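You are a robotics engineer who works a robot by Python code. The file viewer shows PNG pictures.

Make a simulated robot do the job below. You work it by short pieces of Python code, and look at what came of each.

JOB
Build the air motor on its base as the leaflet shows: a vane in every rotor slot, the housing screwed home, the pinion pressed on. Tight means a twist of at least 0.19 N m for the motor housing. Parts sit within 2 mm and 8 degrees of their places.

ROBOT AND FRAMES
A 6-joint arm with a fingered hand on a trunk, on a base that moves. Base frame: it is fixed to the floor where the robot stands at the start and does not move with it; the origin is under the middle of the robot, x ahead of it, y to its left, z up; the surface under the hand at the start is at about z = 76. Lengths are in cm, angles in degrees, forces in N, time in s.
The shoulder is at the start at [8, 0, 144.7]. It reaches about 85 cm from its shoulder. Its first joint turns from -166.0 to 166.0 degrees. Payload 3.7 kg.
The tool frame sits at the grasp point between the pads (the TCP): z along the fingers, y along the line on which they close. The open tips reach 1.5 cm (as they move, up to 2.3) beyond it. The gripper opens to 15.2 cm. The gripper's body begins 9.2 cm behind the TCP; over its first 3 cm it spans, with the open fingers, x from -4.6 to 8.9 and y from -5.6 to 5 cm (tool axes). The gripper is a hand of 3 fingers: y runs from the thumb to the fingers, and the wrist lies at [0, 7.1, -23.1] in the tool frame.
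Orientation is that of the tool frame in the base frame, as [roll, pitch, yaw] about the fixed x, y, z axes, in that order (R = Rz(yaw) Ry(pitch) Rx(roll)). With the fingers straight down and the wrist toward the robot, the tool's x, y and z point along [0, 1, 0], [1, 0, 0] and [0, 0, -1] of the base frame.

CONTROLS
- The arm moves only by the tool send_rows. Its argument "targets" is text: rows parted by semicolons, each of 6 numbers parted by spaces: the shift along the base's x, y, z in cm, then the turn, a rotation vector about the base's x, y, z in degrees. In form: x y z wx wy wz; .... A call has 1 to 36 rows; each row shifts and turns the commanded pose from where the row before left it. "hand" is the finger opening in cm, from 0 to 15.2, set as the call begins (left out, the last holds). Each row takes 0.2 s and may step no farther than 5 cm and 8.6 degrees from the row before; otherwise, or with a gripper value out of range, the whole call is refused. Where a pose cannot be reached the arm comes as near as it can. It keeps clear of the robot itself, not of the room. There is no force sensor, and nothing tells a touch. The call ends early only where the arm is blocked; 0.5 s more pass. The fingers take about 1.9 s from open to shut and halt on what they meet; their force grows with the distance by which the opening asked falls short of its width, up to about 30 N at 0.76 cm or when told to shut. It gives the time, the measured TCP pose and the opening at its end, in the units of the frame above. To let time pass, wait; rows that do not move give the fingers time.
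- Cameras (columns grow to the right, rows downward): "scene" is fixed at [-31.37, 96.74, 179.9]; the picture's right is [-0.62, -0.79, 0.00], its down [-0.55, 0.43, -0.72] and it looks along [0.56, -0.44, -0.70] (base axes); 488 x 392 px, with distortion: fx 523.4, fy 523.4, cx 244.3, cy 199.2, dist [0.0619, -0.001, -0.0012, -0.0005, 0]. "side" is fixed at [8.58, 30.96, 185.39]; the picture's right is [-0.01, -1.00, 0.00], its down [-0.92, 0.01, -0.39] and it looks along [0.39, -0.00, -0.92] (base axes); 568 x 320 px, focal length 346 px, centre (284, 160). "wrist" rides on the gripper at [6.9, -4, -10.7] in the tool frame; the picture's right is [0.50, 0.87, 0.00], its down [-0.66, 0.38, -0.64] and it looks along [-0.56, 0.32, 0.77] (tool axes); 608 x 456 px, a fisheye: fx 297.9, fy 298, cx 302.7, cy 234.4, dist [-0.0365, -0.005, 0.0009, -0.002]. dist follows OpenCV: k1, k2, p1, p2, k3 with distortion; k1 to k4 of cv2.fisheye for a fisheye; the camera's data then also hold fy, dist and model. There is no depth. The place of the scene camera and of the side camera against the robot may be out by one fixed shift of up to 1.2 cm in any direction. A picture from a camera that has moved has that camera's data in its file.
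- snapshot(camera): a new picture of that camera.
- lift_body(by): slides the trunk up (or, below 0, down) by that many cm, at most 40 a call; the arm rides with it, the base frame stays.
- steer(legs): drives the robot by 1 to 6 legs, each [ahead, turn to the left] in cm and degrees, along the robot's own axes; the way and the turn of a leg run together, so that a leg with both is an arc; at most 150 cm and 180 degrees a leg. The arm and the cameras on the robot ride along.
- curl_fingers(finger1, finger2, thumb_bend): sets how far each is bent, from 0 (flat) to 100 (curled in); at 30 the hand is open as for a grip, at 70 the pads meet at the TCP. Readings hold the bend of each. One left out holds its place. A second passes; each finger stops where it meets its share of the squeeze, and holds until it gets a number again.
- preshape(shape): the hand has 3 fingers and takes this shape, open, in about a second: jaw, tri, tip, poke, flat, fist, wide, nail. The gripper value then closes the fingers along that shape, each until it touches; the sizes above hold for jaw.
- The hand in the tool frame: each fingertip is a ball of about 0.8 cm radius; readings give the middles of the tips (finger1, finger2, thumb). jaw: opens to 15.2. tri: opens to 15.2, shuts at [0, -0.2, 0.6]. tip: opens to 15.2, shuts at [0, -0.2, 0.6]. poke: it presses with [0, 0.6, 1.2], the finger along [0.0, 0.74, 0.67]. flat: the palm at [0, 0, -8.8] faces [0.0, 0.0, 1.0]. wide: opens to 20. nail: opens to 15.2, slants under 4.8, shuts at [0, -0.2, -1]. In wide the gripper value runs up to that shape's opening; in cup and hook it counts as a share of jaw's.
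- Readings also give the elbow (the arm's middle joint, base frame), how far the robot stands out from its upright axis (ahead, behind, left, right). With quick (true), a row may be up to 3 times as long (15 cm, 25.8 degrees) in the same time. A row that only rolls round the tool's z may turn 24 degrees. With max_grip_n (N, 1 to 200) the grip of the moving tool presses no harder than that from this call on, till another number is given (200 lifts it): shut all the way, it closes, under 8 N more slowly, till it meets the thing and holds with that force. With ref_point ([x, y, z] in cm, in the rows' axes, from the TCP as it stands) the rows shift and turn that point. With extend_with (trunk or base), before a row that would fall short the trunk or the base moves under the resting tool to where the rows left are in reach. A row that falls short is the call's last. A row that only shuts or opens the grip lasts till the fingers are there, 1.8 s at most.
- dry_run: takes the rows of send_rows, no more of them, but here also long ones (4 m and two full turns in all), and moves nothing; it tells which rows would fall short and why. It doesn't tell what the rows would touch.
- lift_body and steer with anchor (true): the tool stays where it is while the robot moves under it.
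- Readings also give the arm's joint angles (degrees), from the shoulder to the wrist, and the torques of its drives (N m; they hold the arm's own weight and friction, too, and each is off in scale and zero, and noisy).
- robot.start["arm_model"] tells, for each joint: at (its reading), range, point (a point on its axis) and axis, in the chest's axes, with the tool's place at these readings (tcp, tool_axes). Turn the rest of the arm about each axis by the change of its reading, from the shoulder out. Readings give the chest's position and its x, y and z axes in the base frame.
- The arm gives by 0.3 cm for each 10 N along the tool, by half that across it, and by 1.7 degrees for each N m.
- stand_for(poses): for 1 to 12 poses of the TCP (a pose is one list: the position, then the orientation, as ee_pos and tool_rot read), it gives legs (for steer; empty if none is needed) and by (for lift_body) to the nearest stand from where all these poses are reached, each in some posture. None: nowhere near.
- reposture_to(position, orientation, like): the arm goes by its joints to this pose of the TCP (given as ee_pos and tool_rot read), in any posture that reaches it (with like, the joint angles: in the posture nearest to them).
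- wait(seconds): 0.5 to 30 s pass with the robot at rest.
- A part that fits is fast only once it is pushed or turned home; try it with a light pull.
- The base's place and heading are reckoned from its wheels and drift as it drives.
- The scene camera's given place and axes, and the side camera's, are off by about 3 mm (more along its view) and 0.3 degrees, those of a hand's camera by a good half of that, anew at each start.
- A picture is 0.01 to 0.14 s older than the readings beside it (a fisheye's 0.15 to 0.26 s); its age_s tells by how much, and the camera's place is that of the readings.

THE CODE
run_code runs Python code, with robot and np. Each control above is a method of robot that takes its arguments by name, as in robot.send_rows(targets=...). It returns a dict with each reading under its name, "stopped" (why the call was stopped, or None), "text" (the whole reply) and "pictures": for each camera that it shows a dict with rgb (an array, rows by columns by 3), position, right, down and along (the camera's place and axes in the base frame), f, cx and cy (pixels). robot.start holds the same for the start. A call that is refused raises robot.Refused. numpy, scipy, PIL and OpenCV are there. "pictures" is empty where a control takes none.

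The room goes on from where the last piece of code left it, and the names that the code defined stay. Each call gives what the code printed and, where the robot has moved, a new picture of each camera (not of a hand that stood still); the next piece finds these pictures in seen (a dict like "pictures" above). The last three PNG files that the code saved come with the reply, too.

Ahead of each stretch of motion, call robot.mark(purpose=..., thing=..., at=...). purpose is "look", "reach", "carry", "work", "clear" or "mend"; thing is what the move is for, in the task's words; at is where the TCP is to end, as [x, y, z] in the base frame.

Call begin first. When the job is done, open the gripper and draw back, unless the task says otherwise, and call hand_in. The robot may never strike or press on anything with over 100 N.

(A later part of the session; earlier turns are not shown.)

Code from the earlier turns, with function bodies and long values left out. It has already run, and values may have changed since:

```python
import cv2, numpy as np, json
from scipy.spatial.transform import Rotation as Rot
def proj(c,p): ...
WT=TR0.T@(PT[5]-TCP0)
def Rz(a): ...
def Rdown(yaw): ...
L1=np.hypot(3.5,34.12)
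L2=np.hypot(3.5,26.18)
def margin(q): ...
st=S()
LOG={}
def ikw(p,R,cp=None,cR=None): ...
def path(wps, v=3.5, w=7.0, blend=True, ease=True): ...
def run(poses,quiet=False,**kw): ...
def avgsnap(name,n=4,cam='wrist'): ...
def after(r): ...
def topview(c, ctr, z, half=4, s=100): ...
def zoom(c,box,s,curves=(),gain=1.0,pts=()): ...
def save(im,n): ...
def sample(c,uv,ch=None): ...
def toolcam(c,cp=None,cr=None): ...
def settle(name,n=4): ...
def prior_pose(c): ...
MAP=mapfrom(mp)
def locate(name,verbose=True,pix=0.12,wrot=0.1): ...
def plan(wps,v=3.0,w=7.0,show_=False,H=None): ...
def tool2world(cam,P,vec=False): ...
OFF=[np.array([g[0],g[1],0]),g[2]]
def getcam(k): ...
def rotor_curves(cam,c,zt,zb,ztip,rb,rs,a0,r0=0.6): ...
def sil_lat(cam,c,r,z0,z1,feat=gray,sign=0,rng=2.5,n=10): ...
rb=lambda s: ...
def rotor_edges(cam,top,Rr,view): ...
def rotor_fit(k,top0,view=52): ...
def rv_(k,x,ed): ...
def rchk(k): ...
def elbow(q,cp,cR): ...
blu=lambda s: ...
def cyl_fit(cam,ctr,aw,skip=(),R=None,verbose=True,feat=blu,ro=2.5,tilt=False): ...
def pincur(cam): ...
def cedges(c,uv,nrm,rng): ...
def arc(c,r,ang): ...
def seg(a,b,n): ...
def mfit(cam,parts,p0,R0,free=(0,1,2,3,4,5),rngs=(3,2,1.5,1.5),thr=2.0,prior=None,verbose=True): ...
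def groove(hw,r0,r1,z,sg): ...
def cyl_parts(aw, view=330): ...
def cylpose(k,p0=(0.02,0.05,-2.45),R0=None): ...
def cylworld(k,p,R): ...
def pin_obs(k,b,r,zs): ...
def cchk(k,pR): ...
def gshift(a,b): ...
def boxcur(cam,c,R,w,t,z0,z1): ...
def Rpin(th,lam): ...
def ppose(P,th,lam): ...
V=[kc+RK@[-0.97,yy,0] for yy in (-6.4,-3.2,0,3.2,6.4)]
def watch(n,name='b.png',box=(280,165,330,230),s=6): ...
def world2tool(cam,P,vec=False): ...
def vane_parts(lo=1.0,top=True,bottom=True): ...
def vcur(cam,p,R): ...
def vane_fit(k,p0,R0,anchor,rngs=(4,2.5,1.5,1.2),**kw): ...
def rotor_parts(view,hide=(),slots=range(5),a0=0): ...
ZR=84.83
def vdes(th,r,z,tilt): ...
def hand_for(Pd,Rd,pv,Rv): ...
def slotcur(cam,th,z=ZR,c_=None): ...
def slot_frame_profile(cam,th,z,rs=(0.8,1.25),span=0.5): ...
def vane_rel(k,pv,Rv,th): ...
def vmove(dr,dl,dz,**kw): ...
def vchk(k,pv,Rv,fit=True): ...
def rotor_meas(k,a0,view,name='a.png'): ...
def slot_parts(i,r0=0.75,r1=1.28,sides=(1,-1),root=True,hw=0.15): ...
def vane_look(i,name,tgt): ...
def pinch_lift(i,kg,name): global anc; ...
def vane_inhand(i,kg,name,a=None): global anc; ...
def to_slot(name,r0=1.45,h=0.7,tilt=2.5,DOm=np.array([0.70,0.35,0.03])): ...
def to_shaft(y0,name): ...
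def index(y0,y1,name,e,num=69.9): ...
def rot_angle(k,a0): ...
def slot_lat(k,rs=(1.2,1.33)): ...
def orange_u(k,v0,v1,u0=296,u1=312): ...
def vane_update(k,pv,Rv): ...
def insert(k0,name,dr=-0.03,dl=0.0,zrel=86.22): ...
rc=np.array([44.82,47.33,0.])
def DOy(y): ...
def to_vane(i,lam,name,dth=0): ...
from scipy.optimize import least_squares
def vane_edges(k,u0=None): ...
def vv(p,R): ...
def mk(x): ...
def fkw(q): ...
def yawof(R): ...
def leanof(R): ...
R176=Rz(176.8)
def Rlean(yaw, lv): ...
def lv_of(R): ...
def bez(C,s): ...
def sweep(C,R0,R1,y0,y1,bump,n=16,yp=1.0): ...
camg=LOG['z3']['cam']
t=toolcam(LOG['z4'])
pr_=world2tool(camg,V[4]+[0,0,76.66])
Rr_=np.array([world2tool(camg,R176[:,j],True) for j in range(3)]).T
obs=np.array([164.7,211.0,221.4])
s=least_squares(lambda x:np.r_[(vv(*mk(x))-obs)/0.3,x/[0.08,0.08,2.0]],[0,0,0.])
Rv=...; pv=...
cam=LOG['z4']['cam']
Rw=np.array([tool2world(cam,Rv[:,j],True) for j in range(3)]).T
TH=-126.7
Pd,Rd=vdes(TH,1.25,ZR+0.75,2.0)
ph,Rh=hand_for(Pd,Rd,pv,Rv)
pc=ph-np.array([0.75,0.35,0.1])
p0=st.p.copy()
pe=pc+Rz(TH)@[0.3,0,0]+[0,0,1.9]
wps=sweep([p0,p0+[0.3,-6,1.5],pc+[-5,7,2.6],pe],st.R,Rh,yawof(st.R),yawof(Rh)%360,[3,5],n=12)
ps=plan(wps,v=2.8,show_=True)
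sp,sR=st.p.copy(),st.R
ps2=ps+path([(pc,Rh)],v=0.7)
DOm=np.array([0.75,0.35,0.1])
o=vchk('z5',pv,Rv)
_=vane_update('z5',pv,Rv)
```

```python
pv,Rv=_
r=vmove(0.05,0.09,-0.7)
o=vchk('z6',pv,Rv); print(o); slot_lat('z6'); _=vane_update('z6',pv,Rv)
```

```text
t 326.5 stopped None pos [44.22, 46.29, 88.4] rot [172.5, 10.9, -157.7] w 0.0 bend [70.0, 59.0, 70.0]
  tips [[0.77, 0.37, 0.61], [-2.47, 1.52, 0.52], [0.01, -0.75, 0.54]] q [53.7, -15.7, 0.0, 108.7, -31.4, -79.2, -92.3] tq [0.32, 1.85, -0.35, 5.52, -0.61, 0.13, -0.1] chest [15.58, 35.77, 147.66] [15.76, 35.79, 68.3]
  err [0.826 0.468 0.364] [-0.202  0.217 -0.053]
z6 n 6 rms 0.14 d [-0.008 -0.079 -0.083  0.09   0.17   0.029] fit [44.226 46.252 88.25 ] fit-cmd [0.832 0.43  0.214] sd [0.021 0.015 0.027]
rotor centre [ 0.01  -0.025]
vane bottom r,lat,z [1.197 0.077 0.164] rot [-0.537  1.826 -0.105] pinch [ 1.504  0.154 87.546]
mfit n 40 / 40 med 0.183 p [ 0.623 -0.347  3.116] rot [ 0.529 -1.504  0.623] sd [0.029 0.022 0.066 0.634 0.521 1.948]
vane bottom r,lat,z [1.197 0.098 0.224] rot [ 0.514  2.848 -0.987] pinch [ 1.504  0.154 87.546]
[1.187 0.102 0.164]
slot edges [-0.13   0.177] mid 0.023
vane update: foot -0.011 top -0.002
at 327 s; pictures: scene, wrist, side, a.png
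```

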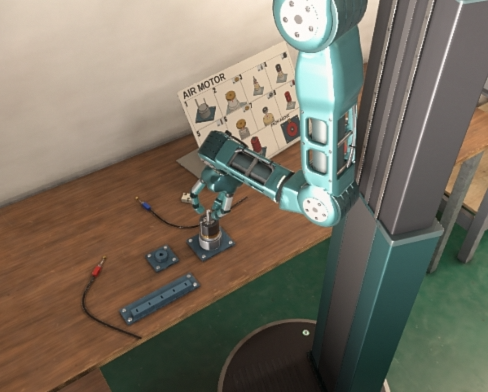

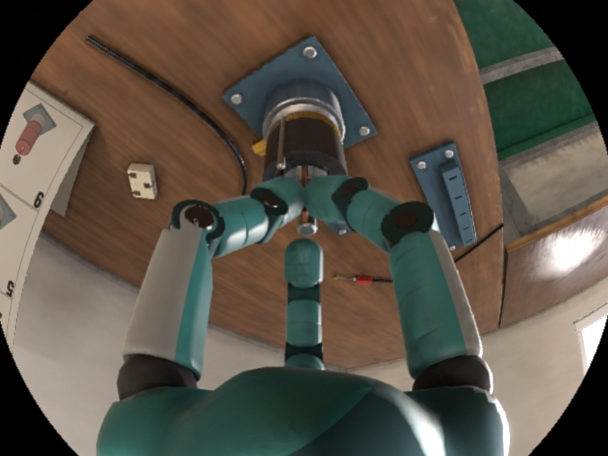

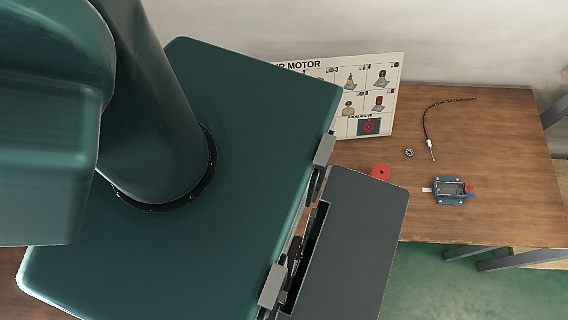

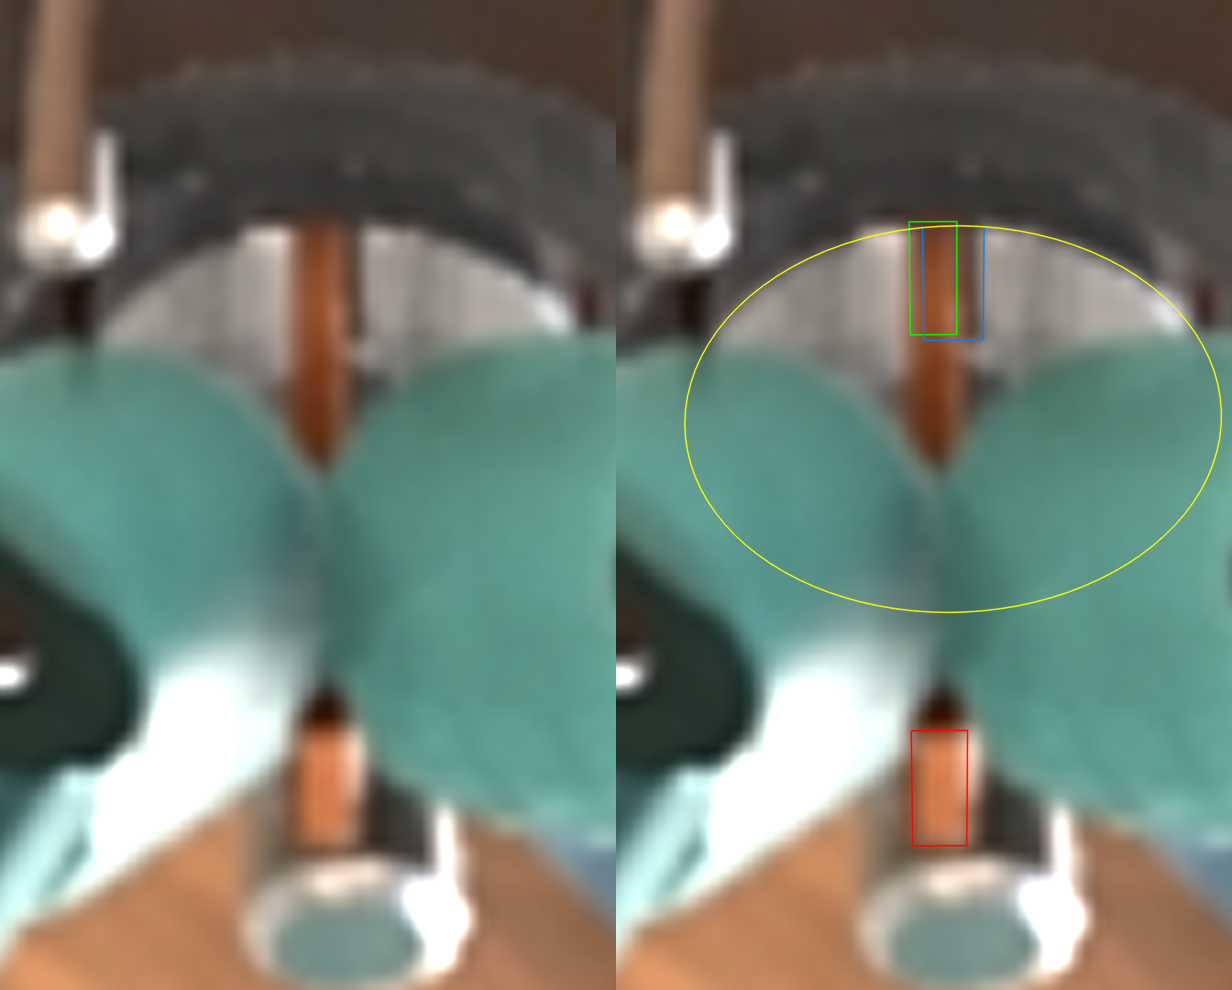

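```python
pv,Rv=_
r=vmove(0.0,-0.04,-0.03)
o=vchk('z7',pv,Rv); print(o); slot_lat('z7'); _=vane_update('z7',pv,Rv)
```

```text
t 327.3 stopped None pos [43.98, 46.31, 88.28] rot [172.5, 11.0, -157.8] w 0.0 bend [70.0, 59.0, 70.0]
  tips [[0.77, 0.37, 0.61], [-2.47, 1.52, 0.52], [0.01, -0.75, 0.54]] q [53.4, -15.8, 0.0, 108.8, -31.4, -79.3, -92.0] tq [-0.35, 1.84, -0.33, 5.55, -0.73, 0.19, -0.02] chest [15.58, 35.77, 147.66] [15.76, 35.79, 68.3]
  err [0.618 0.465 0.274] [-0.164  0.125 -0.153]
z7 n 6 rms 0.18 d [ 0.082 -0.014 -0.042  0.043  0.098 -0.003] fit [44.156 46.348 88.242] fit-cmd [0.794 0.503 0.236] sd [0.02  0.015 0.024]
rotor centre [-0.023 -0.037]
vane bottom r,lat,z [ 1.165 -0.045  0.156] rot [-0.645  1.755 -0.086] pinch [ 1.47   0.042 87.538]
mfit n 40 / 40 med 0.14 p [ 0.623 -0.352  3.135] rot [ 0.754 -1.005 -0.427] sd [0.021 0.02  0.044 0.708 0.538 2.329]
vane bottom r,lat,z [ 1.163 -0.006  0.197] rot [0.576 2.246 0.079] pinch [ 1.47   0.042 87.538]
[ 1.188 -0.008  0.156]
slot edges [-0.124  0.063] mid -0.03
vane update: foot 0.002 top -0.001
at 328 s; pictures: scene, wrist, side, a.png
```

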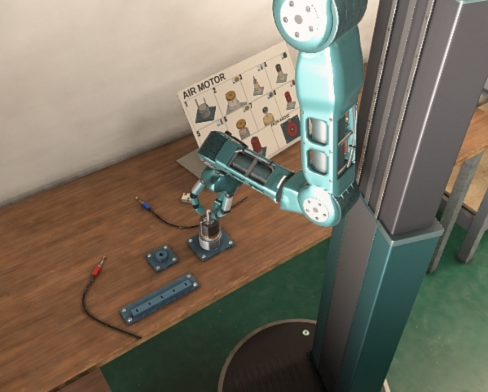

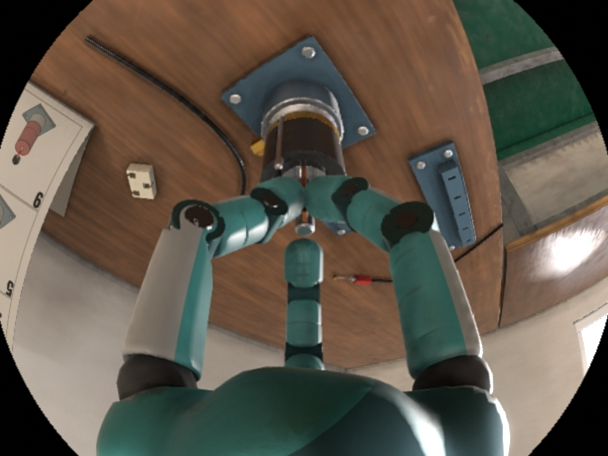

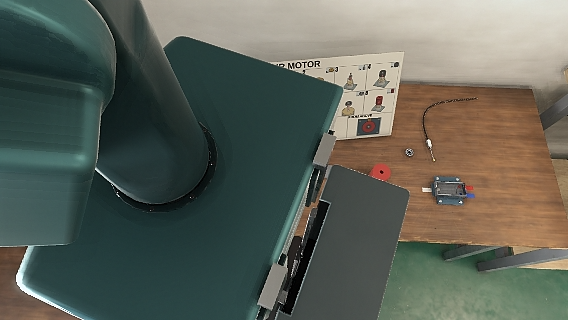

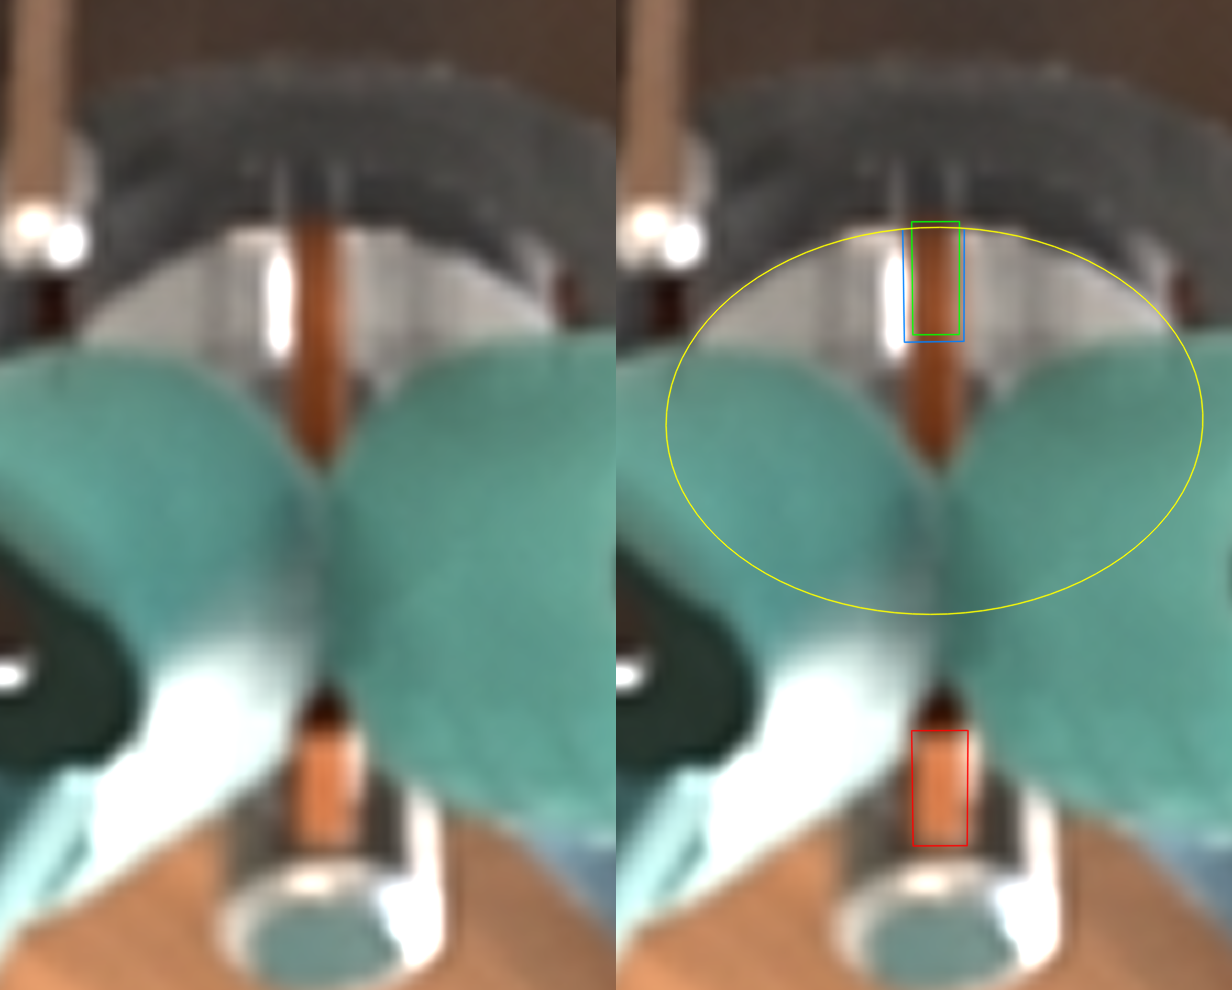

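```python
ok=insert('z7','z8',dr=-0.03,zrel=86.47); print(ok)
```

```text
t 328.5 stopped None pos [44.03, 46.36, 87.68] rot [172.4, 11.0, -157.8] w 0.0 bend [70.0, 59.0, 70.0]
  tips [[0.77, 0.37, 0.61], [-2.47, 1.52, 0.52], [0.01, -0.75, 0.54]] q [53.6, -15.9, 0.0, 107.8, -31.5, -78.3, -91.6] tq [0.04, 1.69, -0.23, 5.24, -0.66, 0.28, -0.02] chest [15.58, 35.77, 147.66] [15.76, 35.79, 68.3]
  err [0.668 0.515 0.174] [-0.073  0.162 -0.134]
z8a n 6 rms 0.3 d [-0.007 -0.086 -0.037  0.085  0.079 -0.013] fit [44.06  46.266 87.743] fit-cmd [0.698 0.42  0.237] sd [0.021 0.018 0.032]
rotor centre [ 0.011 -0.035]
vane bottom r,lat,z [ 1.285 -0.07  -0.343] rot [-0.604  1.807 -0.108] pinch [ 1.592  0.015 87.039]
[ 1.275 -0.035 -0.343] top shift [-0.   -0.04]
t 329.9 stopped None pos [44.04, 46.49, 87.23] rot [172.5, 11.0, -157.8] w 0.0 bend [70.0, 59.0, 70.0]
  tips [[0.77, 0.37, 0.61], [-2.47, 1.52, 0.52], [0.01, -0.75, 0.54]] q [53.3, -15.6, 0.0, 106.2, -31.7, -77.4, -90.7] tq [0.8, 3.28, -0.29, 5.09, -0.52, 0.33, -0.13] chest [15.58, 35.77, 147.66] [15.76, 35.79, 68.3]
  err [0.6   0.574 0.293] [-0.164  0.125 -0.153]
z8b n 6 rms 0.17 d [ 0.017 -0.08  -0.056  0.133  0.003 -0.031] fit [44.202 46.348 87.114] fit-cmd [0.762 0.432 0.176] sd [0.017 0.014 0.029]
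rotor centre [0.101 0.068]
vane bottom r,lat,z [ 1.127 -0.008 -0.973] rot [-0.652  1.942 -0.108] pinch [ 1.44   0.079 86.409]
[ 1.027 -0.076 -0.973] top shift [ 0.13 -0.22]
t 331.3 stopped None pos [44.07, 46.45, 87.21] rot [172.5, 11.0, -157.8] w 1.13 bend [68.0, 59.0, 64.0]
  tips [[1.04, 0.63, 0.6], [-2.47, 1.52, 0.52], [-0.02, -1.77, 0.67]] q [53.4, -15.5, 0.0, 106.2, -31.7, -77.3, -90.8] tq [-0.09, 2.67, -0.3, 5.23, -0.57, 0.21, -0.06] chest [15.59, 35.77, 147.66] [15.76, 35.79, 68.3]
z8c n 6 rms 0.16 d [-0.067 -0.097 -0.082  0.155  0.017  0.038] fit [44.181 46.323 87.157] fit-cmd [0.741 0.406 0.22 ] sd [0.017 0.014 0.028]
True
at 332 s; pictures: scene, wrist, side, a.png, b.png
```

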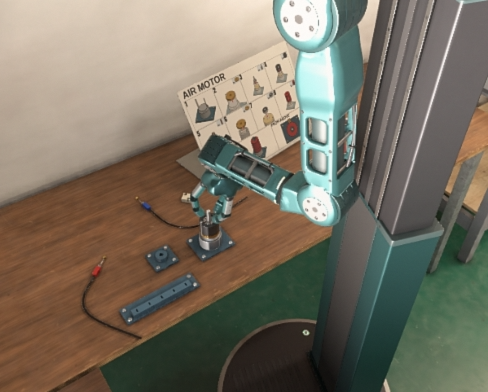

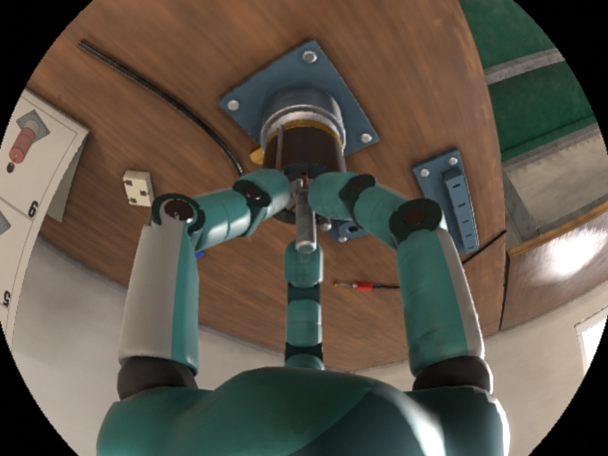

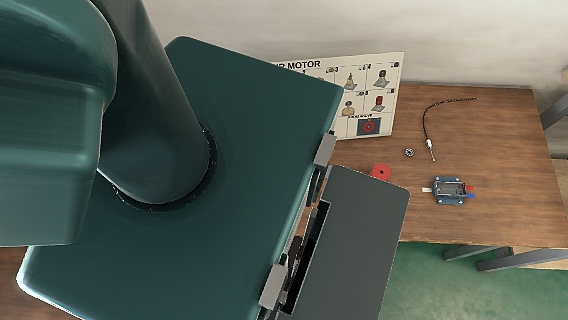

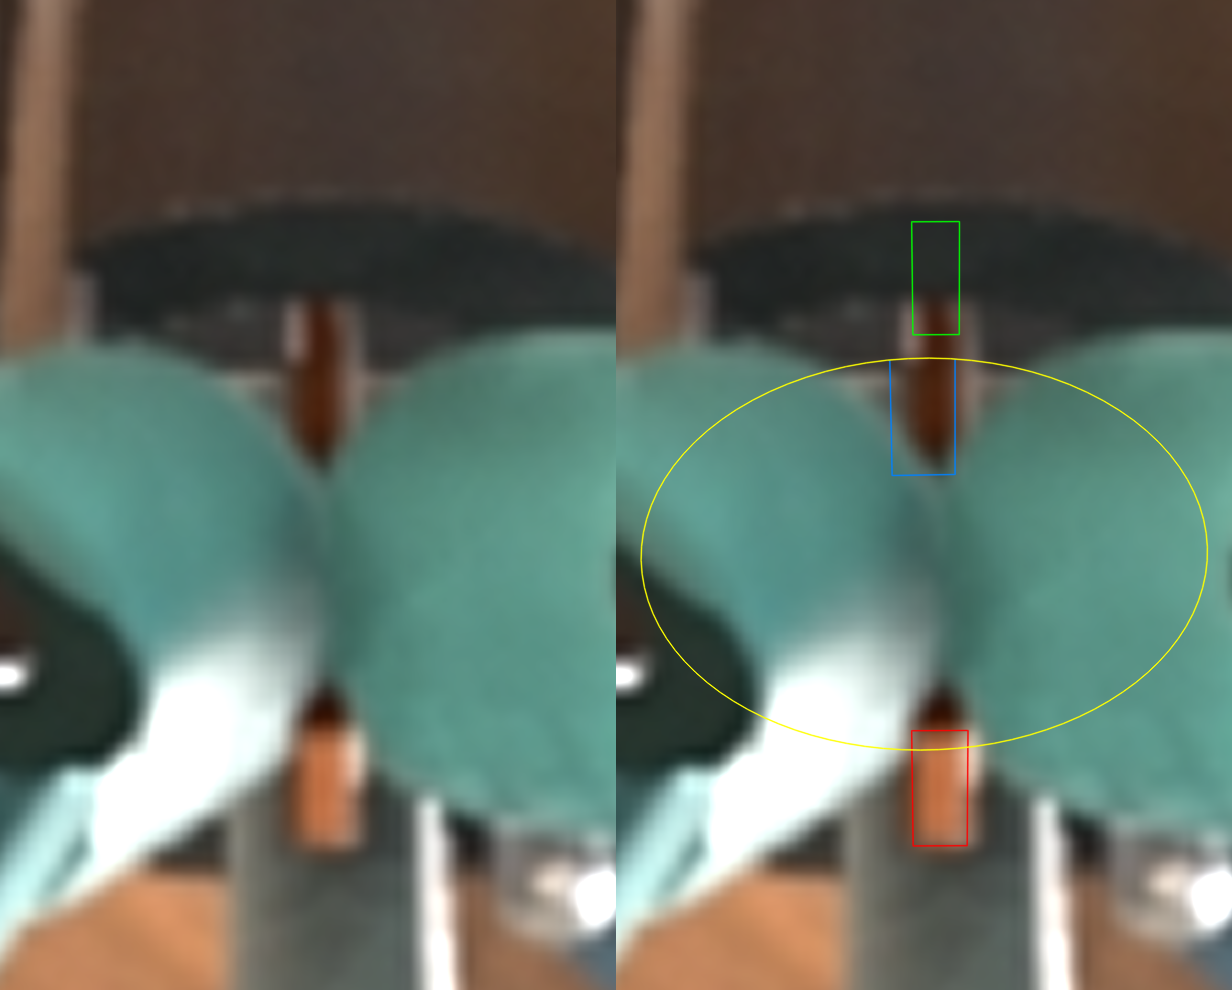

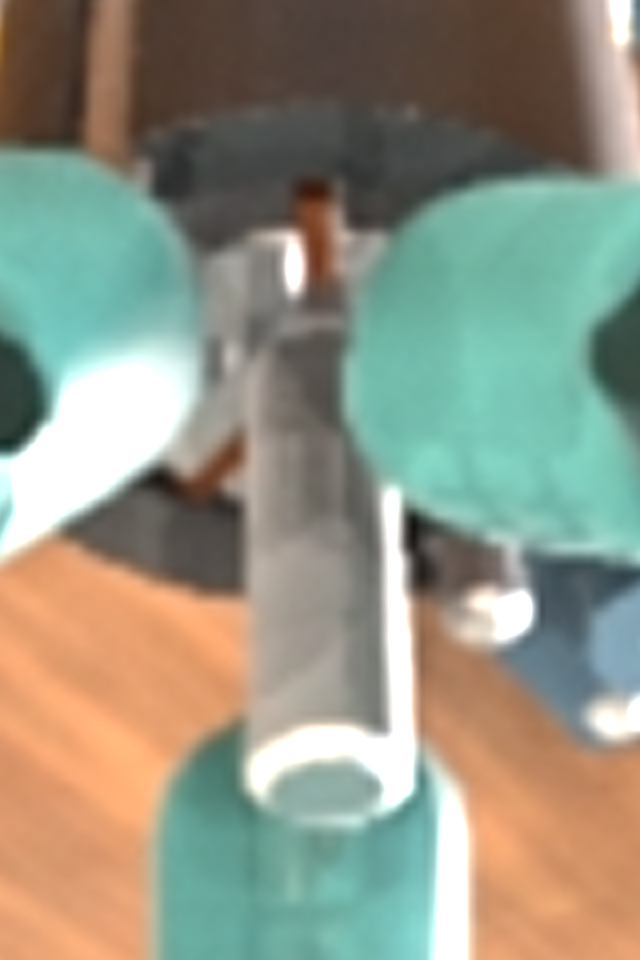

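```python
print(L1,L2,WT,st.r['text'])
def stand(bx,by,hd,H):
    return np.array([bx,by,H]),Rz(hd)
def yawrange(P,cp,cR,mmin=0.5):
    ys=np.arange(0,360,3); ok=np.array([margin(ikw(P,Rdown(y),cp,cR))>mmin for y in ys])
    if ok.all(): return [(0,360)]
    i0=np.where(~ok)[0][0]; out=[]; s=None
    for j in range(i0,i0+len(ys)+1):
        o=ok[j%len(ys)]
        if o and s is None: s=j
        if not o and s is not None: out.append((s*3%360,(j-1-s)*3)); s=None
    return out
for D in (20,26,30,35,40,45):
    print('D',D,[(H,yawrange(np.array([8+D,0,85.]),np.array([0,0,85.+H]),np.eye(3))) for H in (62.6,58,50,40,30)])
```

```text
34.29904371844789 26.412921080410626 [ -0.002   7.07  -23.05 ] clock: 331.8
ee_pos: [44.22, 46.38, 87.17]
tool_rot: [172.6, 11.0, -157.9]
gripper_width: 0.95
shape: fingers
bend: [68.0, 59.0, 66.0]
fingertips: [[1.04, 0.63, 0.6], [-2.47, 1.52, 0.52], [0.03, -1.67, 0.67]]
joint angles: [53.4, -15.5, 0.0, 106.3, -31.8, -77.4, -90.8]
joint torques: [-0.47, 1.77, -0.17, 5.01, -0.04, 0.2, -0.08]
elbow: [12.97, 41.9, 113.61]
trunk travel left (down, up): [-83.7, 0.3]
robot x, y, heading: [15.76, 35.79, 68.3]
stands out: [26.8, 26.8, 30.4, 30.4]
chest position: [15.58, 35.64, 147.53]
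chest axes: [[0.371, 0.9286, 0.0003], [-0.9286, 0.371, 0.0002], [0.0001, -0.0004, 1.0]]
D 20 [(62.6, [(150, 114), (276, 114)]), (58, [(168, 96), (276, 96)]), (50, [(189, 75), (276, 75)]), (40, []), (30, [])]
D 26 [(62.6, [(144, 120), (276, 120)]), (58, [(162, 102), (276, 102)]), (50, [(186, 75), (279, 75)]), (40, [(219, 39), (282, 39)]), (30, [])]
D 30 [(62.6, [(138, 126), (276, 126)]), (58, [(159, 105), (276, 105)]), (50, [(183, 78), (279, 78)]), (40, [(213, 45), (282, 45)]), (30, [])]
D 35 [(62.6, [(105, 159), (276, 159)]), (58, [(153, 111), (276, 111)]), (50, [(177, 84), (279, 84)]), (40, [(207, 51), (282, 51)]), (30, [])]
D 40 [(62.6, [(126, 138), (276, 138)]), (58, [(132, 132), (276, 132)]), (50, [(171, 90), (279, 90)]), (40, [(198, 60), (282, 60)]), (30, [])]
D 45 [(62.6, [(177, 87), (276, 87)]), (58, [(144, 120), (276, 120)]), (50, [(159, 102), (279, 102)]), (40, [(189, 69), (282, 69)]), (30, [(222, 33), (285, 33)])]
at 332 s; pictures: none, as the robot has not moved
```

```python
for D in (30,32,34,35,36,37,38,39,40):
    print('D',D,[(H,yawrange(np.array([8+D,0,85.]),np.array([0,0,85.+H]),np.eye(3),-1.0)) for H in (62,62.8,63.6,64.5)])
print(MAP, OFF)
```

```text
D 30 [(62, [(135, 129), (276, 129)]), (62.8, [(129, 135), (276, 135)]), (63.6, [(123, 141), (276, 141)]), (64.5, [(105, 159), (276, 159)])]
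D 32 [(62, [(129, 135), (276, 135)]), (62.8, [(123, 141), (276, 141)]), (63.6, [(108, 156), (276, 156)]), (64.5, [(276, 348)])]
D 34 [(62, [(120, 144), (276, 144)]), (62.8, [(99, 165), (276, 165)]), (63.6, [(276, 348)]), (64.5, [(276, 348)])]
D 35 [(62, [(108, 156), (276, 156)]), (62.8, [(276, 348)]), (63.6, [(276, 348)]), (64.5, [(276, 348)])]
D 36 [(62, [(276, 348)]), (62.8, [(276, 348)]), (63.6, [(276, 348)]), (64.5, [(276, 348)])]
D 37 [(62, [(276, 348)]), (62.8, [(276, 348)]), (63.6, [(276, 348)]), (64.5, [(276, 348)])]
D 38 [(62, [(276, 348)]), (62.8, [(276, 348)]), (63.6, [(276, 348)]), (64.5, [(120, 144), (276, 144)])]
D 39 [(62, [(276, 348)]), (62.8, [(108, 156), (276, 156)]), (63.6, [(123, 141), (276, 141)]), (64.5, [(135, 129), (276, 129)])]
D 40 [(62, [(117, 147), (276, 147)]), (62.8, [(129, 135), (276, 135)]), (63.6, [(138, 126), (276, 126)]), (64.5, [(147, 117), (276, 117)])]
{'bFL': array([48.33 , 51.251, 76.751]), 'bFR': array([47.868, 43.065, 76.751]), 'bNL': array([41.74 , 51.623, 76.751]), 'bNR': array([41.278, 43.437, 76.751]), 'rFL': array([50.458, 62.301, 76.751]), 'rFR': array([50.196, 57.696, 76.751]), 'rNL': array([45.859, 62.563, 76.751]), 'rNR': array([45.597, 57.958, 76.751]), 'kFL': array([39.915, 75.19 , 76.751]), 'kFR': array([38.949, 58.046, 76.751]), 'kNL': array([36.912, 75.359, 76.751]), 'kNR': array([35.946, 58.215, 76.751])} [array([0.095, 0.024, 0.   ]), np.float64(0.03003149611840123)]
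at 332 s; pictures: none, as the robot has not moved
```

```python
for k in ['g1','g2','g3','g4','g5','e1','e2','e3','e4','e5','e6','e7','e8','e9','e10','h1','h2','h3','h4','h5','h6','h7','h8','h9','h10']:
    c=LOG[k]; print(k,c['tcp'],round(yawof(c['R']),1),np.round(c['pc'],2),c['tips'].tolist())
save(np.hstack([zoom(toolcam(LOG[k]),(150,110,460,380),2,(),1.3) for k in ('e6','e10')]),'a.png')
save(np.hstack([zoom(LOG[k],(0,0,608,456),1.2,(),1.2) for k in ('leaf','leaf2')]),'b.png')
import os; print(sorted(os.listdir('.')))
```

```text
g1 [37.89 21.83 77.66] 141.7 [37.78 21.7  77.7 ] [[2.83, 1.74, -0.86], [-2.88, 1.71, -0.85], [0.03, -3.32, -0.7]]
g2 [38.06 21.64 75.84] 141.7 [37.97 21.58 75.77] [[2.76, 1.62, -1.03], [-2.69, 1.53, -0.99], [0.05, -3.04, -0.94]]
g3 [38.07 21.6  77.  ] 141.7 [37.97 21.58 76.97] [[2.76, 1.62, -1.03], [-2.69, 1.53, -0.99], [0.05, -3.04, -0.94]]
g4 [44.69 47.34 86.62] -98.6 [44.6  47.16 86.4 ] [[1.43, 0.91, -0.92], [-1.65, 0.87, -0.99], [-0.02, -1.91, -0.88]]
g5 [44.68 47.34 86.62] -98.6 [44.6  47.16 86.4 ] [[0.59, 0.46, -0.74], [-0.71, 0.49, -0.92], [0.01, -0.89, -0.92]]
e1 [31.17 55.53 78.44] 153.1 [31.05 55.46 78.3 ] [[3.2, 1.82, -0.55], [-3.08, 1.82, -0.52], [0.01, -3.6, -0.49]]
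e2 [30.92 55.44 76.37] 153.1 [30.89 55.45 76.22] [[3.2, 1.82, -0.55], [-3.15, 1.79, -0.55], [0.01, -3.6, -0.49]]
e3 [32.09 53.29 76.75] 150.3 [32.35 53.   76.37] [[3.06, 1.81, -0.38], [-3.2, 1.9, -0.43], [0.01, -3.55, -0.48]]
e4 [32.25 53.56 77.54] 153.9 [32.75 53.35 77.57] [[3.06, 1.81, -0.38], [-3.23, 1.87, -0.38], [0.01, -3.55, -0.48]]
e5 [32.3  53.73 75.94] 153.3 [32.26 53.66 75.79] [[2.88, 1.72, -0.81], [-2.91, 1.68, -0.85], [0.06, -3.33, -0.75]]
e6 [32.31 53.8  75.7 ] 153.3 [32.26 53.66 75.57] [[2.68, 1.62, -1.1], [-2.63, 1.49, -1.11], [0.0, -3.22, -1.12]]
e7 [50.01 19.35 78.2 ] -168.2 [49.8  19.35 78.1 ] [[2.71, 1.63, -0.98], [-2.72, 1.54, -1.0], [0.04, -3.06, -1.1]]
e8 [49.97 19.16 77.35] -168.2 [49.9  19.24 77.3 ] [[2.71, 1.63, -0.98], [-2.64, 1.48, -0.97], [0.04, -3.06, -1.1]]
e9 [50.   19.23 77.  ] -168.2 [49.9  19.24 76.94] [[2.89, 1.68, -0.74], [-2.86, 1.7, -0.78], [0.02, -3.38, -0.65]]
e10 [50.07 19.17 78.01] -168.2 [49.9  19.24 78.04] [[2.73, 1.6, -1.0], [-2.65, 1.49, -1.02], [-0.02, -3.16, -0.92]]
h1 [44.94 47.31 85.87] 21.9 [44.65 47.3  85.9 ] [[2.73, 1.6, -1.0], [-2.7, 1.47, -0.96], [-0.06, -3.2, -0.97]]
h2 [44.77 47.55 85.59] 21.9 [44.5  47.58 85.5 ] [[2.73, 1.6, -1.0], [-2.54, 1.55, -0.95], [-0.06, -3.2, -0.97]]
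h3 [44.77 47.47 85.12] 21.9 [44.54 47.48 85.2 ] [[2.73, 1.6, -1.0], [-2.68, 1.5, -0.98], [-0.06, -3.2, -0.97]]
h4 [44.74 47.46 85.06] 22.1 [44.62 47.48 85.1 ] [[2.73, 1.53, -1.03], [-2.57, 1.55, -0.95], [0.06, -3.19, -1.01]]
h5 [44.77 47.44 85.01] 22.1 [44.62 47.48 84.8 ] [[2.73, 1.53, -1.03], [-2.57, 1.55, -0.95], [0.06, -3.19, -1.01]]
h6 [44.81 47.41 84.5 ] 22.1 [44.6  47.46 84.5 ] [[2.79, 1.53, -1.0], [-2.68, 1.42, -0.98], [0.02, -3.17, -1.05]]
h7 [44.78 47.34 84.58] 22.1 [44.48 47.42 84.5 ] [[2.65, 1.65, -0.97], [-2.6, 1.58, -0.92], [0.0, -3.15, -0.83]]
h8 [44.79 47.34 84.2 ] 22.1 [44.5  47.42 84.15] [[2.68, 1.52, -0.94], [-2.7, 1.51, -1.05], [0.0, -3.15, -0.83]]
h9 [44.81 47.47 80.75] 22.1 [44.53 47.4  80.45] [[2.74, 1.66, -1.03], [-2.58, 1.53, -0.96], [-0.03, -3.21, -0.99]]
h10 [44.76 47.37 80.02] 22.0 [44.56 47.4  79.9 ] [[2.64, 1.56, -1.12], [-2.58, 1.53, -0.96], [-0.03, -3.21, -0.99]]
['.link', '.mark', '.new', '.shown', 'a.png', 'b.png', 'c.png', 'now.json', 'pics', 'printed.txt']
at 332 s; pictures: a.png, b.png
```

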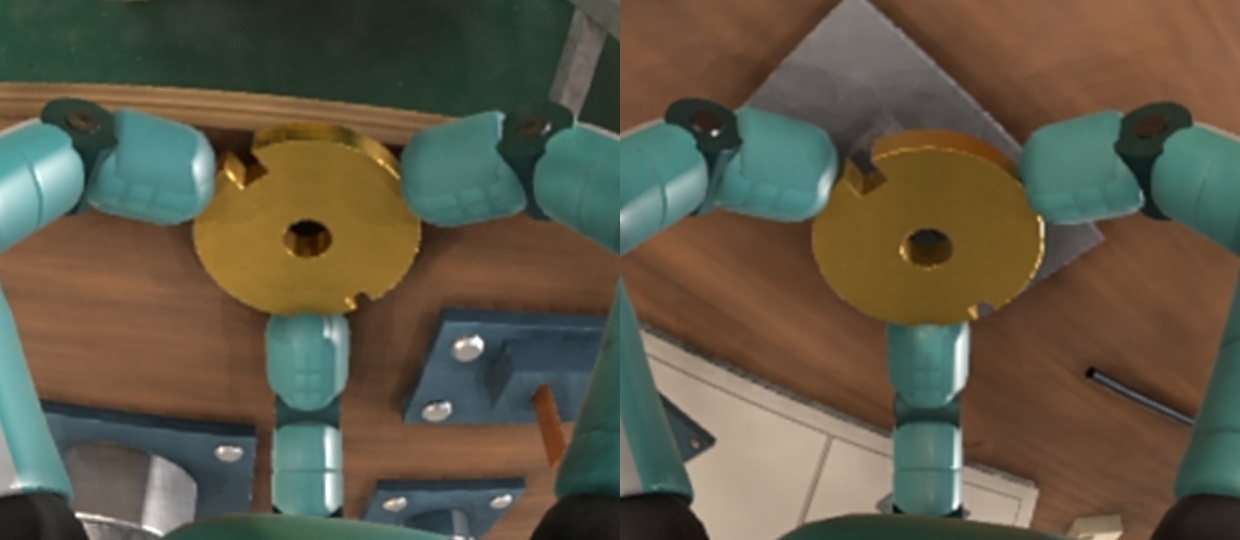

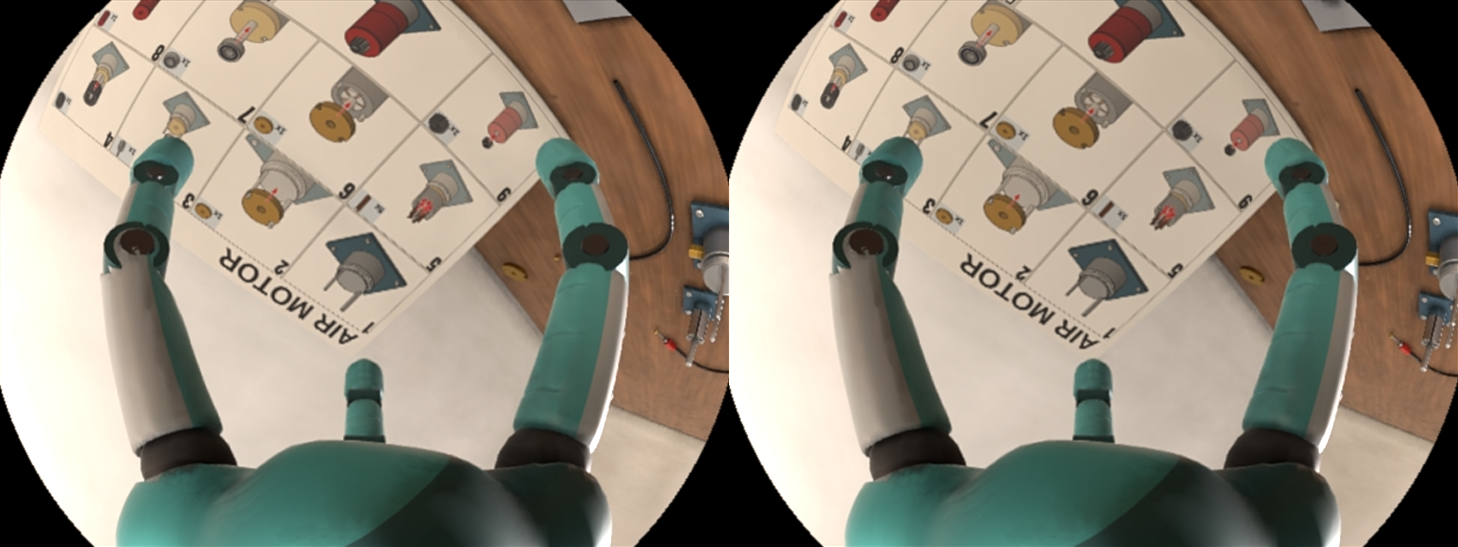

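```python
robot.mark(purpose='clear',thing='vane 5',at=[44.2,46.3,90.4])
r=run(path([(st.p+[0,0,3.3],st.R)],v=1.2,ease=False),hand=6.5)
c=settle('q0'); cam=locate('q0')
tv=topview(cam,rc,ZR,3,130)
u=proj(cam,rc+[0,0,ZR])
save(np.hstack([np.clip(tv*1.5,0,255).astype(np.uint8),zoom(cam,(int(u[0])-39,int(u[1])-39,int(u[0])+39,int(u[1])+39),10,(),1.5)]),'a.png')
```

```text
t 332.9 stopped None pos [44.02, 46.38, 90.59] rot [172.6, 11.0, -157.6] w 6.54 bend [54.0, 54.0, 47.0]
  tips [[3.51, 1.93, 0.19], [-3.53, 2.03, 0.24], [0.0, -4.14, 0.21]] q [53.4, -16.0, 0.0, 113.9, -31.1, -83.5, -94.5] tq [-0.46, 1.66, -0.24, 5.28, -0.59, 0.19, -0.06] chest [15.59, 35.73, 147.47] [15.76, 35.79, 68.3]
  err [0.58  0.464 0.353] [-0.255  0.087  0.028]
q0 n 7 rms 0.21 d [ 0.026 -0.101 -0.025  0.064 -0.091 -0.1  ] fit [44.085 46.321 90.519] fit-cmd [0.645 0.404 0.282] sd [0.023 0.021 0.029]
at 333 s; pictures: scene, wrist, side, a.png
```

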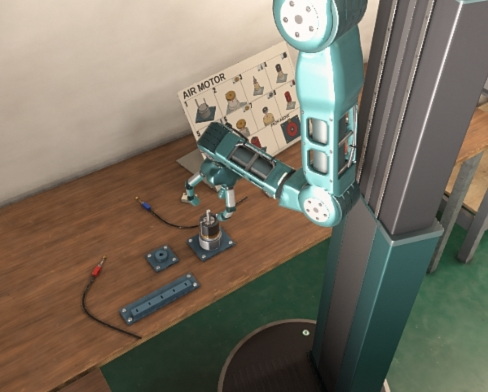

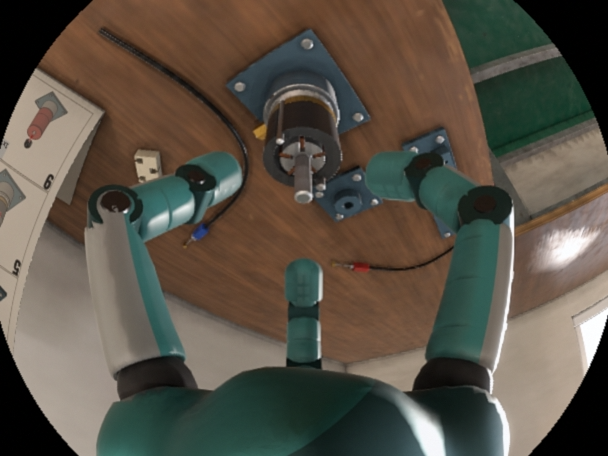

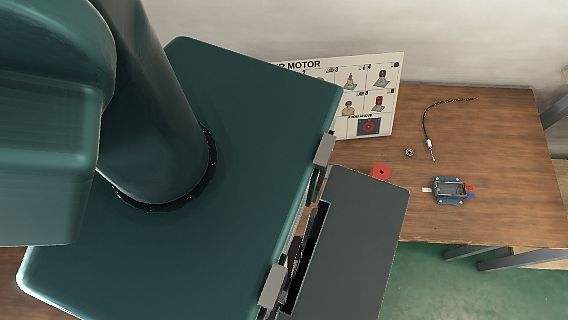

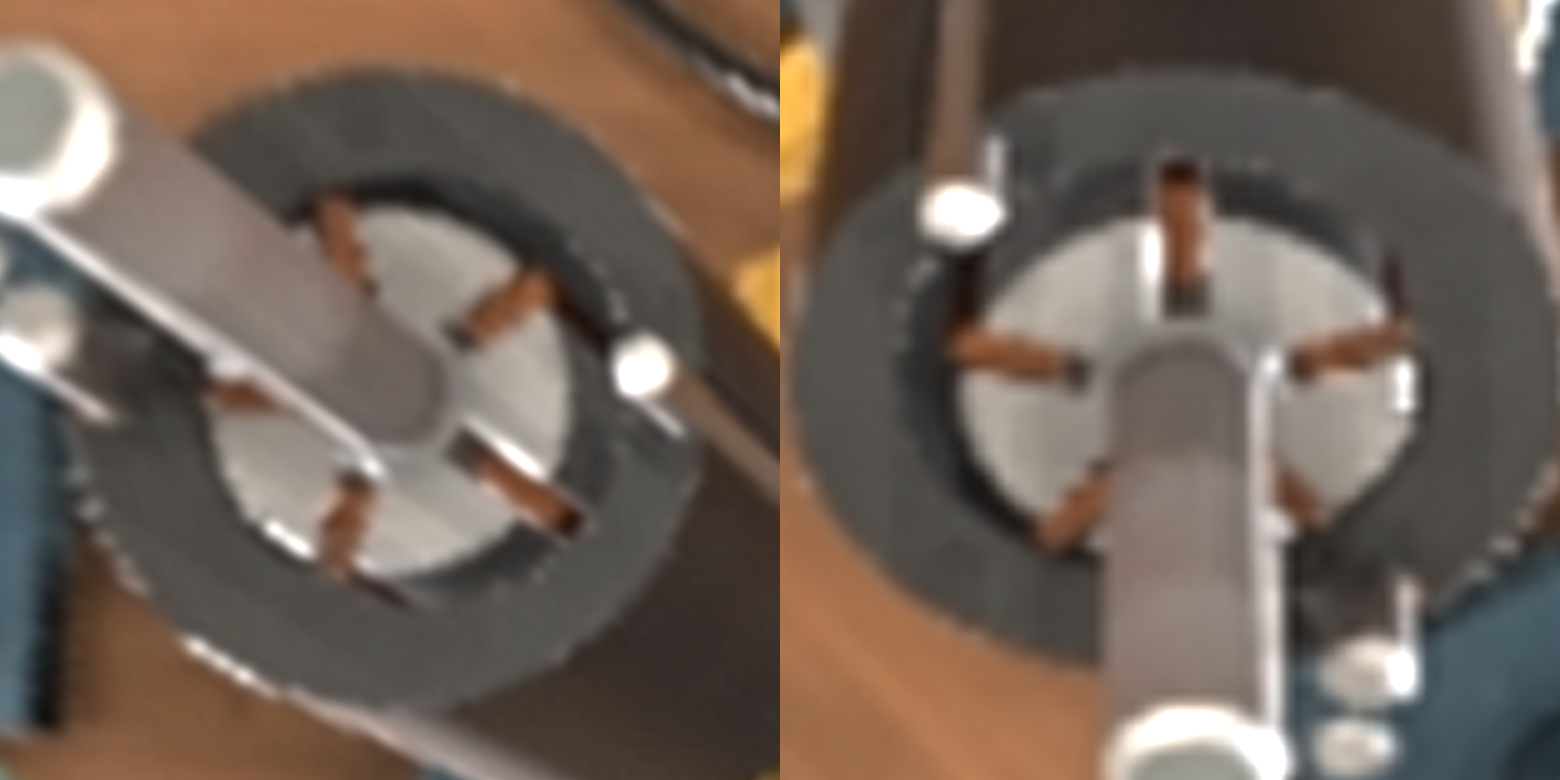

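```python
c=avgsnap('q1',12); cam=locate('q1')
ang=np.r_[[a for a in np.arange(-130,131,4) if min(abs((a-k*72+180)%360-180) for k in range(5))>12]]
pr,Rr,e,Wm=mfit(cam,[arc([0,0,0],1.39,ang)],rc+[0,0,ZR],Rz(-126.7),free=(0,1),rngs=(2,1.5,1.2)); print(pr-rc)
ims=[]
for th in (-126.7,-54.7,17.3,89.3,161.3):
    Rr=Rz(th); rr=np.arange(0.3,1.9,0.005); ll=np.arange(-0.4,0.4,0.005)
    P=np.array([pr[0],pr[1],ZR-0.05])+rr[None,:,None]*Rr[:,0]+ll[:,None,None]*Rr[:,1]
    im=sample(cam,proj(cam,P.reshape(-1,3)).reshape(len(ll),len(rr),2))
    prof=im[np.abs(ll)<0.06].mean(0); o=prof[:,0]-prof[:,2]
    hi=np.median(o[(rr>0.95)&(rr<1.3)]); idx=np.where(o>hi/2)[0]
    print(th,'orange from',rr[idx[0]].round(2),'to',rr[idx[-1]].round(2),'dark min at',rr[(rr<1)][prof[rr<1].mean(-1).argmin()].round(2))
    im=np.clip(im*1.6,0,255).astype(np.uint8).copy()
    for r_ in (0.63,1.39): cv2.line(im,(int((r_-0.3)/0.005),0),(int((r_-0.3)/0.005),40),(0,255,0),1)
    ims.append(im)
save(cv2.resize(np.vstack(ims),None,fx=1.4,fy=1.4),'a.png')
```

```text
q1 n 7 rms 0.21 d [ 0.027 -0.101 -0.026  0.066 -0.089 -0.098] fit [44.086 46.321 90.517] fit-cmd [0.646 0.404 0.28 ] sd [0.023 0.021 0.029]
mfit n 48 / 48 med 0.193 p [44.798 47.343 84.83 ] rot [0. 0. 0.] sd [0.008 0.007]
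[-0.022  0.013 84.83 ]
-126.7 orange from 0.84 to 1.67 dark min at 0.75
-54.7 orange from 0.78 to 1.53 dark min at 0.72
17.3 orange from 0.84 to 1.6 dark min at 0.87
89.3 orange from 0.85 to 1.44 dark min at 0.5
161.3 orange from 0.71 to 1.45 dark min at 0.75
at 333 s; pictures: a.png
```

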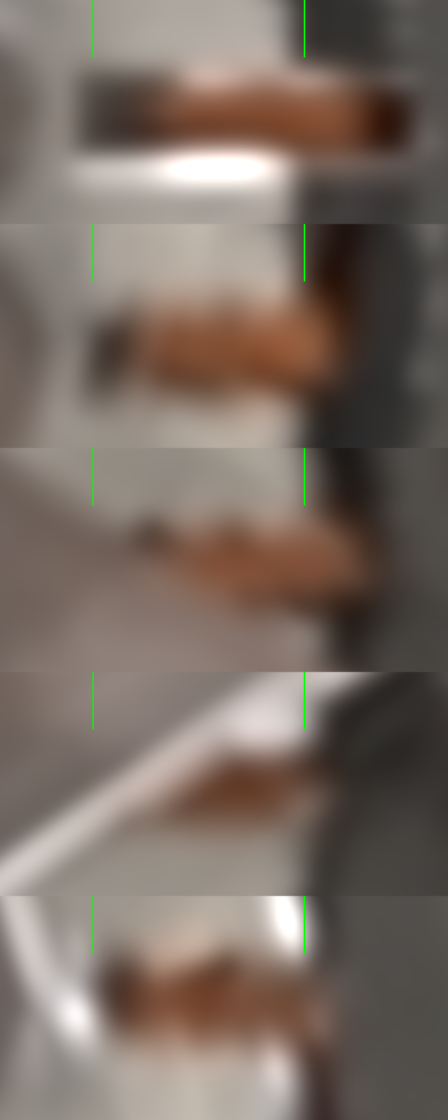

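```python
ims=[]
for k in ('v14','i1','i2','w4','w9','i3','i4','x4','x6c','i5','i6','y4'):
    cam_=getcam(k); tv=np.clip(topview(cam_,rc,ZR-0.03,2.0,90)*1.5,0,255).astype(np.uint8).copy()
    for r_ in (1.39,): cv2.circle(tv,(180,180),int(r_*90),(0,255,0),1,cv2.LINE_AA)
    cv2.putText(tv,k,(5,20),0,0.7,(255,255,0),2); ims.append(tv)
save(np.vstack([np.hstack(ims[i:i+4]) for i in (0,4,8)]),'a.png')
```

```text
at 333 s; pictures: a.png
```

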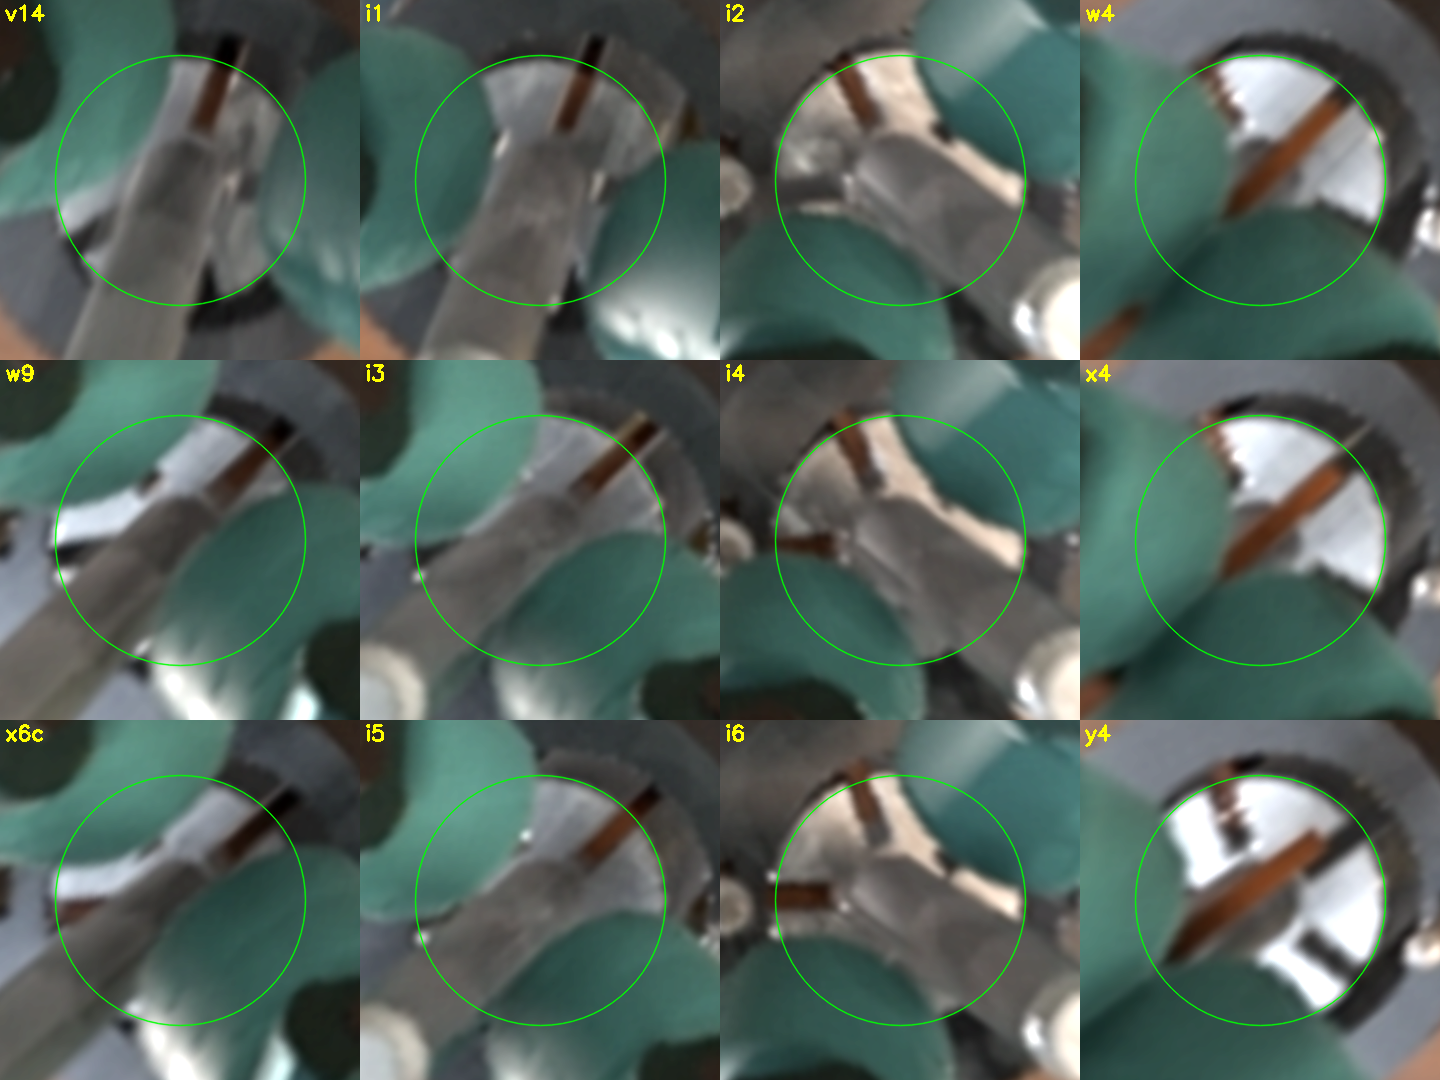

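```python
robot.mark(purpose='reach',thing='second end plate',at=[40.7,16.4,76.0])
r=robot.steer(legs=[[-16.5,0],[0,-35]]); after(r); print(r['text'])
c=settle('q2'); st.p,st.R=prior_pose(c); print(st.p,yawof(st.R))
```

```text
t 336.7 stopped None pos [38.91, 12.55, 90.53] rot [172.4, 11.1, 166.3] w 6.54 bend [54.0, 54.0, 47.0]
  tips [[3.51, 1.93, 0.19], [-3.53, 2.03, 0.24], [0.0, -4.14, 0.21]] q [53.7, -16.0, 0.0, 113.8, -30.8, -83.3, -94.7] tq [0.1, 2.94, -0.44, 5.18, -0.67, 0.23, -0.07] chest [9.55, 20.72, 147.55] [9.97, 20.54, 32.4]
clock: 336.7
ee_pos: [38.91, 12.55, 90.53]
tool_rot: [172.4, 11.1, 166.3]
gripper_width: 6.54
shape: nail
bend: [54.0, 54.0, 47.0]
fingertips: [[3.51, 1.93, 0.19], [-3.53, 2.03, 0.24], [0.0, -4.14, 0.21]]
joint angles: [53.7, -16.0, 0.0, 113.8, -30.8, -83.3, -94.7]
joint torques: [0.1, 2.94, -0.44, 5.18, -0.67, 0.23, -0.07]
elbow: [10.99, 27.11, 113.71]
trunk travel left (down, up): [-83.6, 0.4]
robot x, y, heading: [9.97, 20.54, 32.4]
stands out: [27.3, 26.8, 30.4, 30.4]
chest position: [9.55, 20.72, 147.55]
chest axes: [[0.8452, 0.5344, -0.0001], [-0.5344, 0.8452, -0.0001], [0.0, 0.0001, 1.0]]
[38.94  12.648 90.597] 166.9805316214887
at 337 s; pictures: scene, wrist, side
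```

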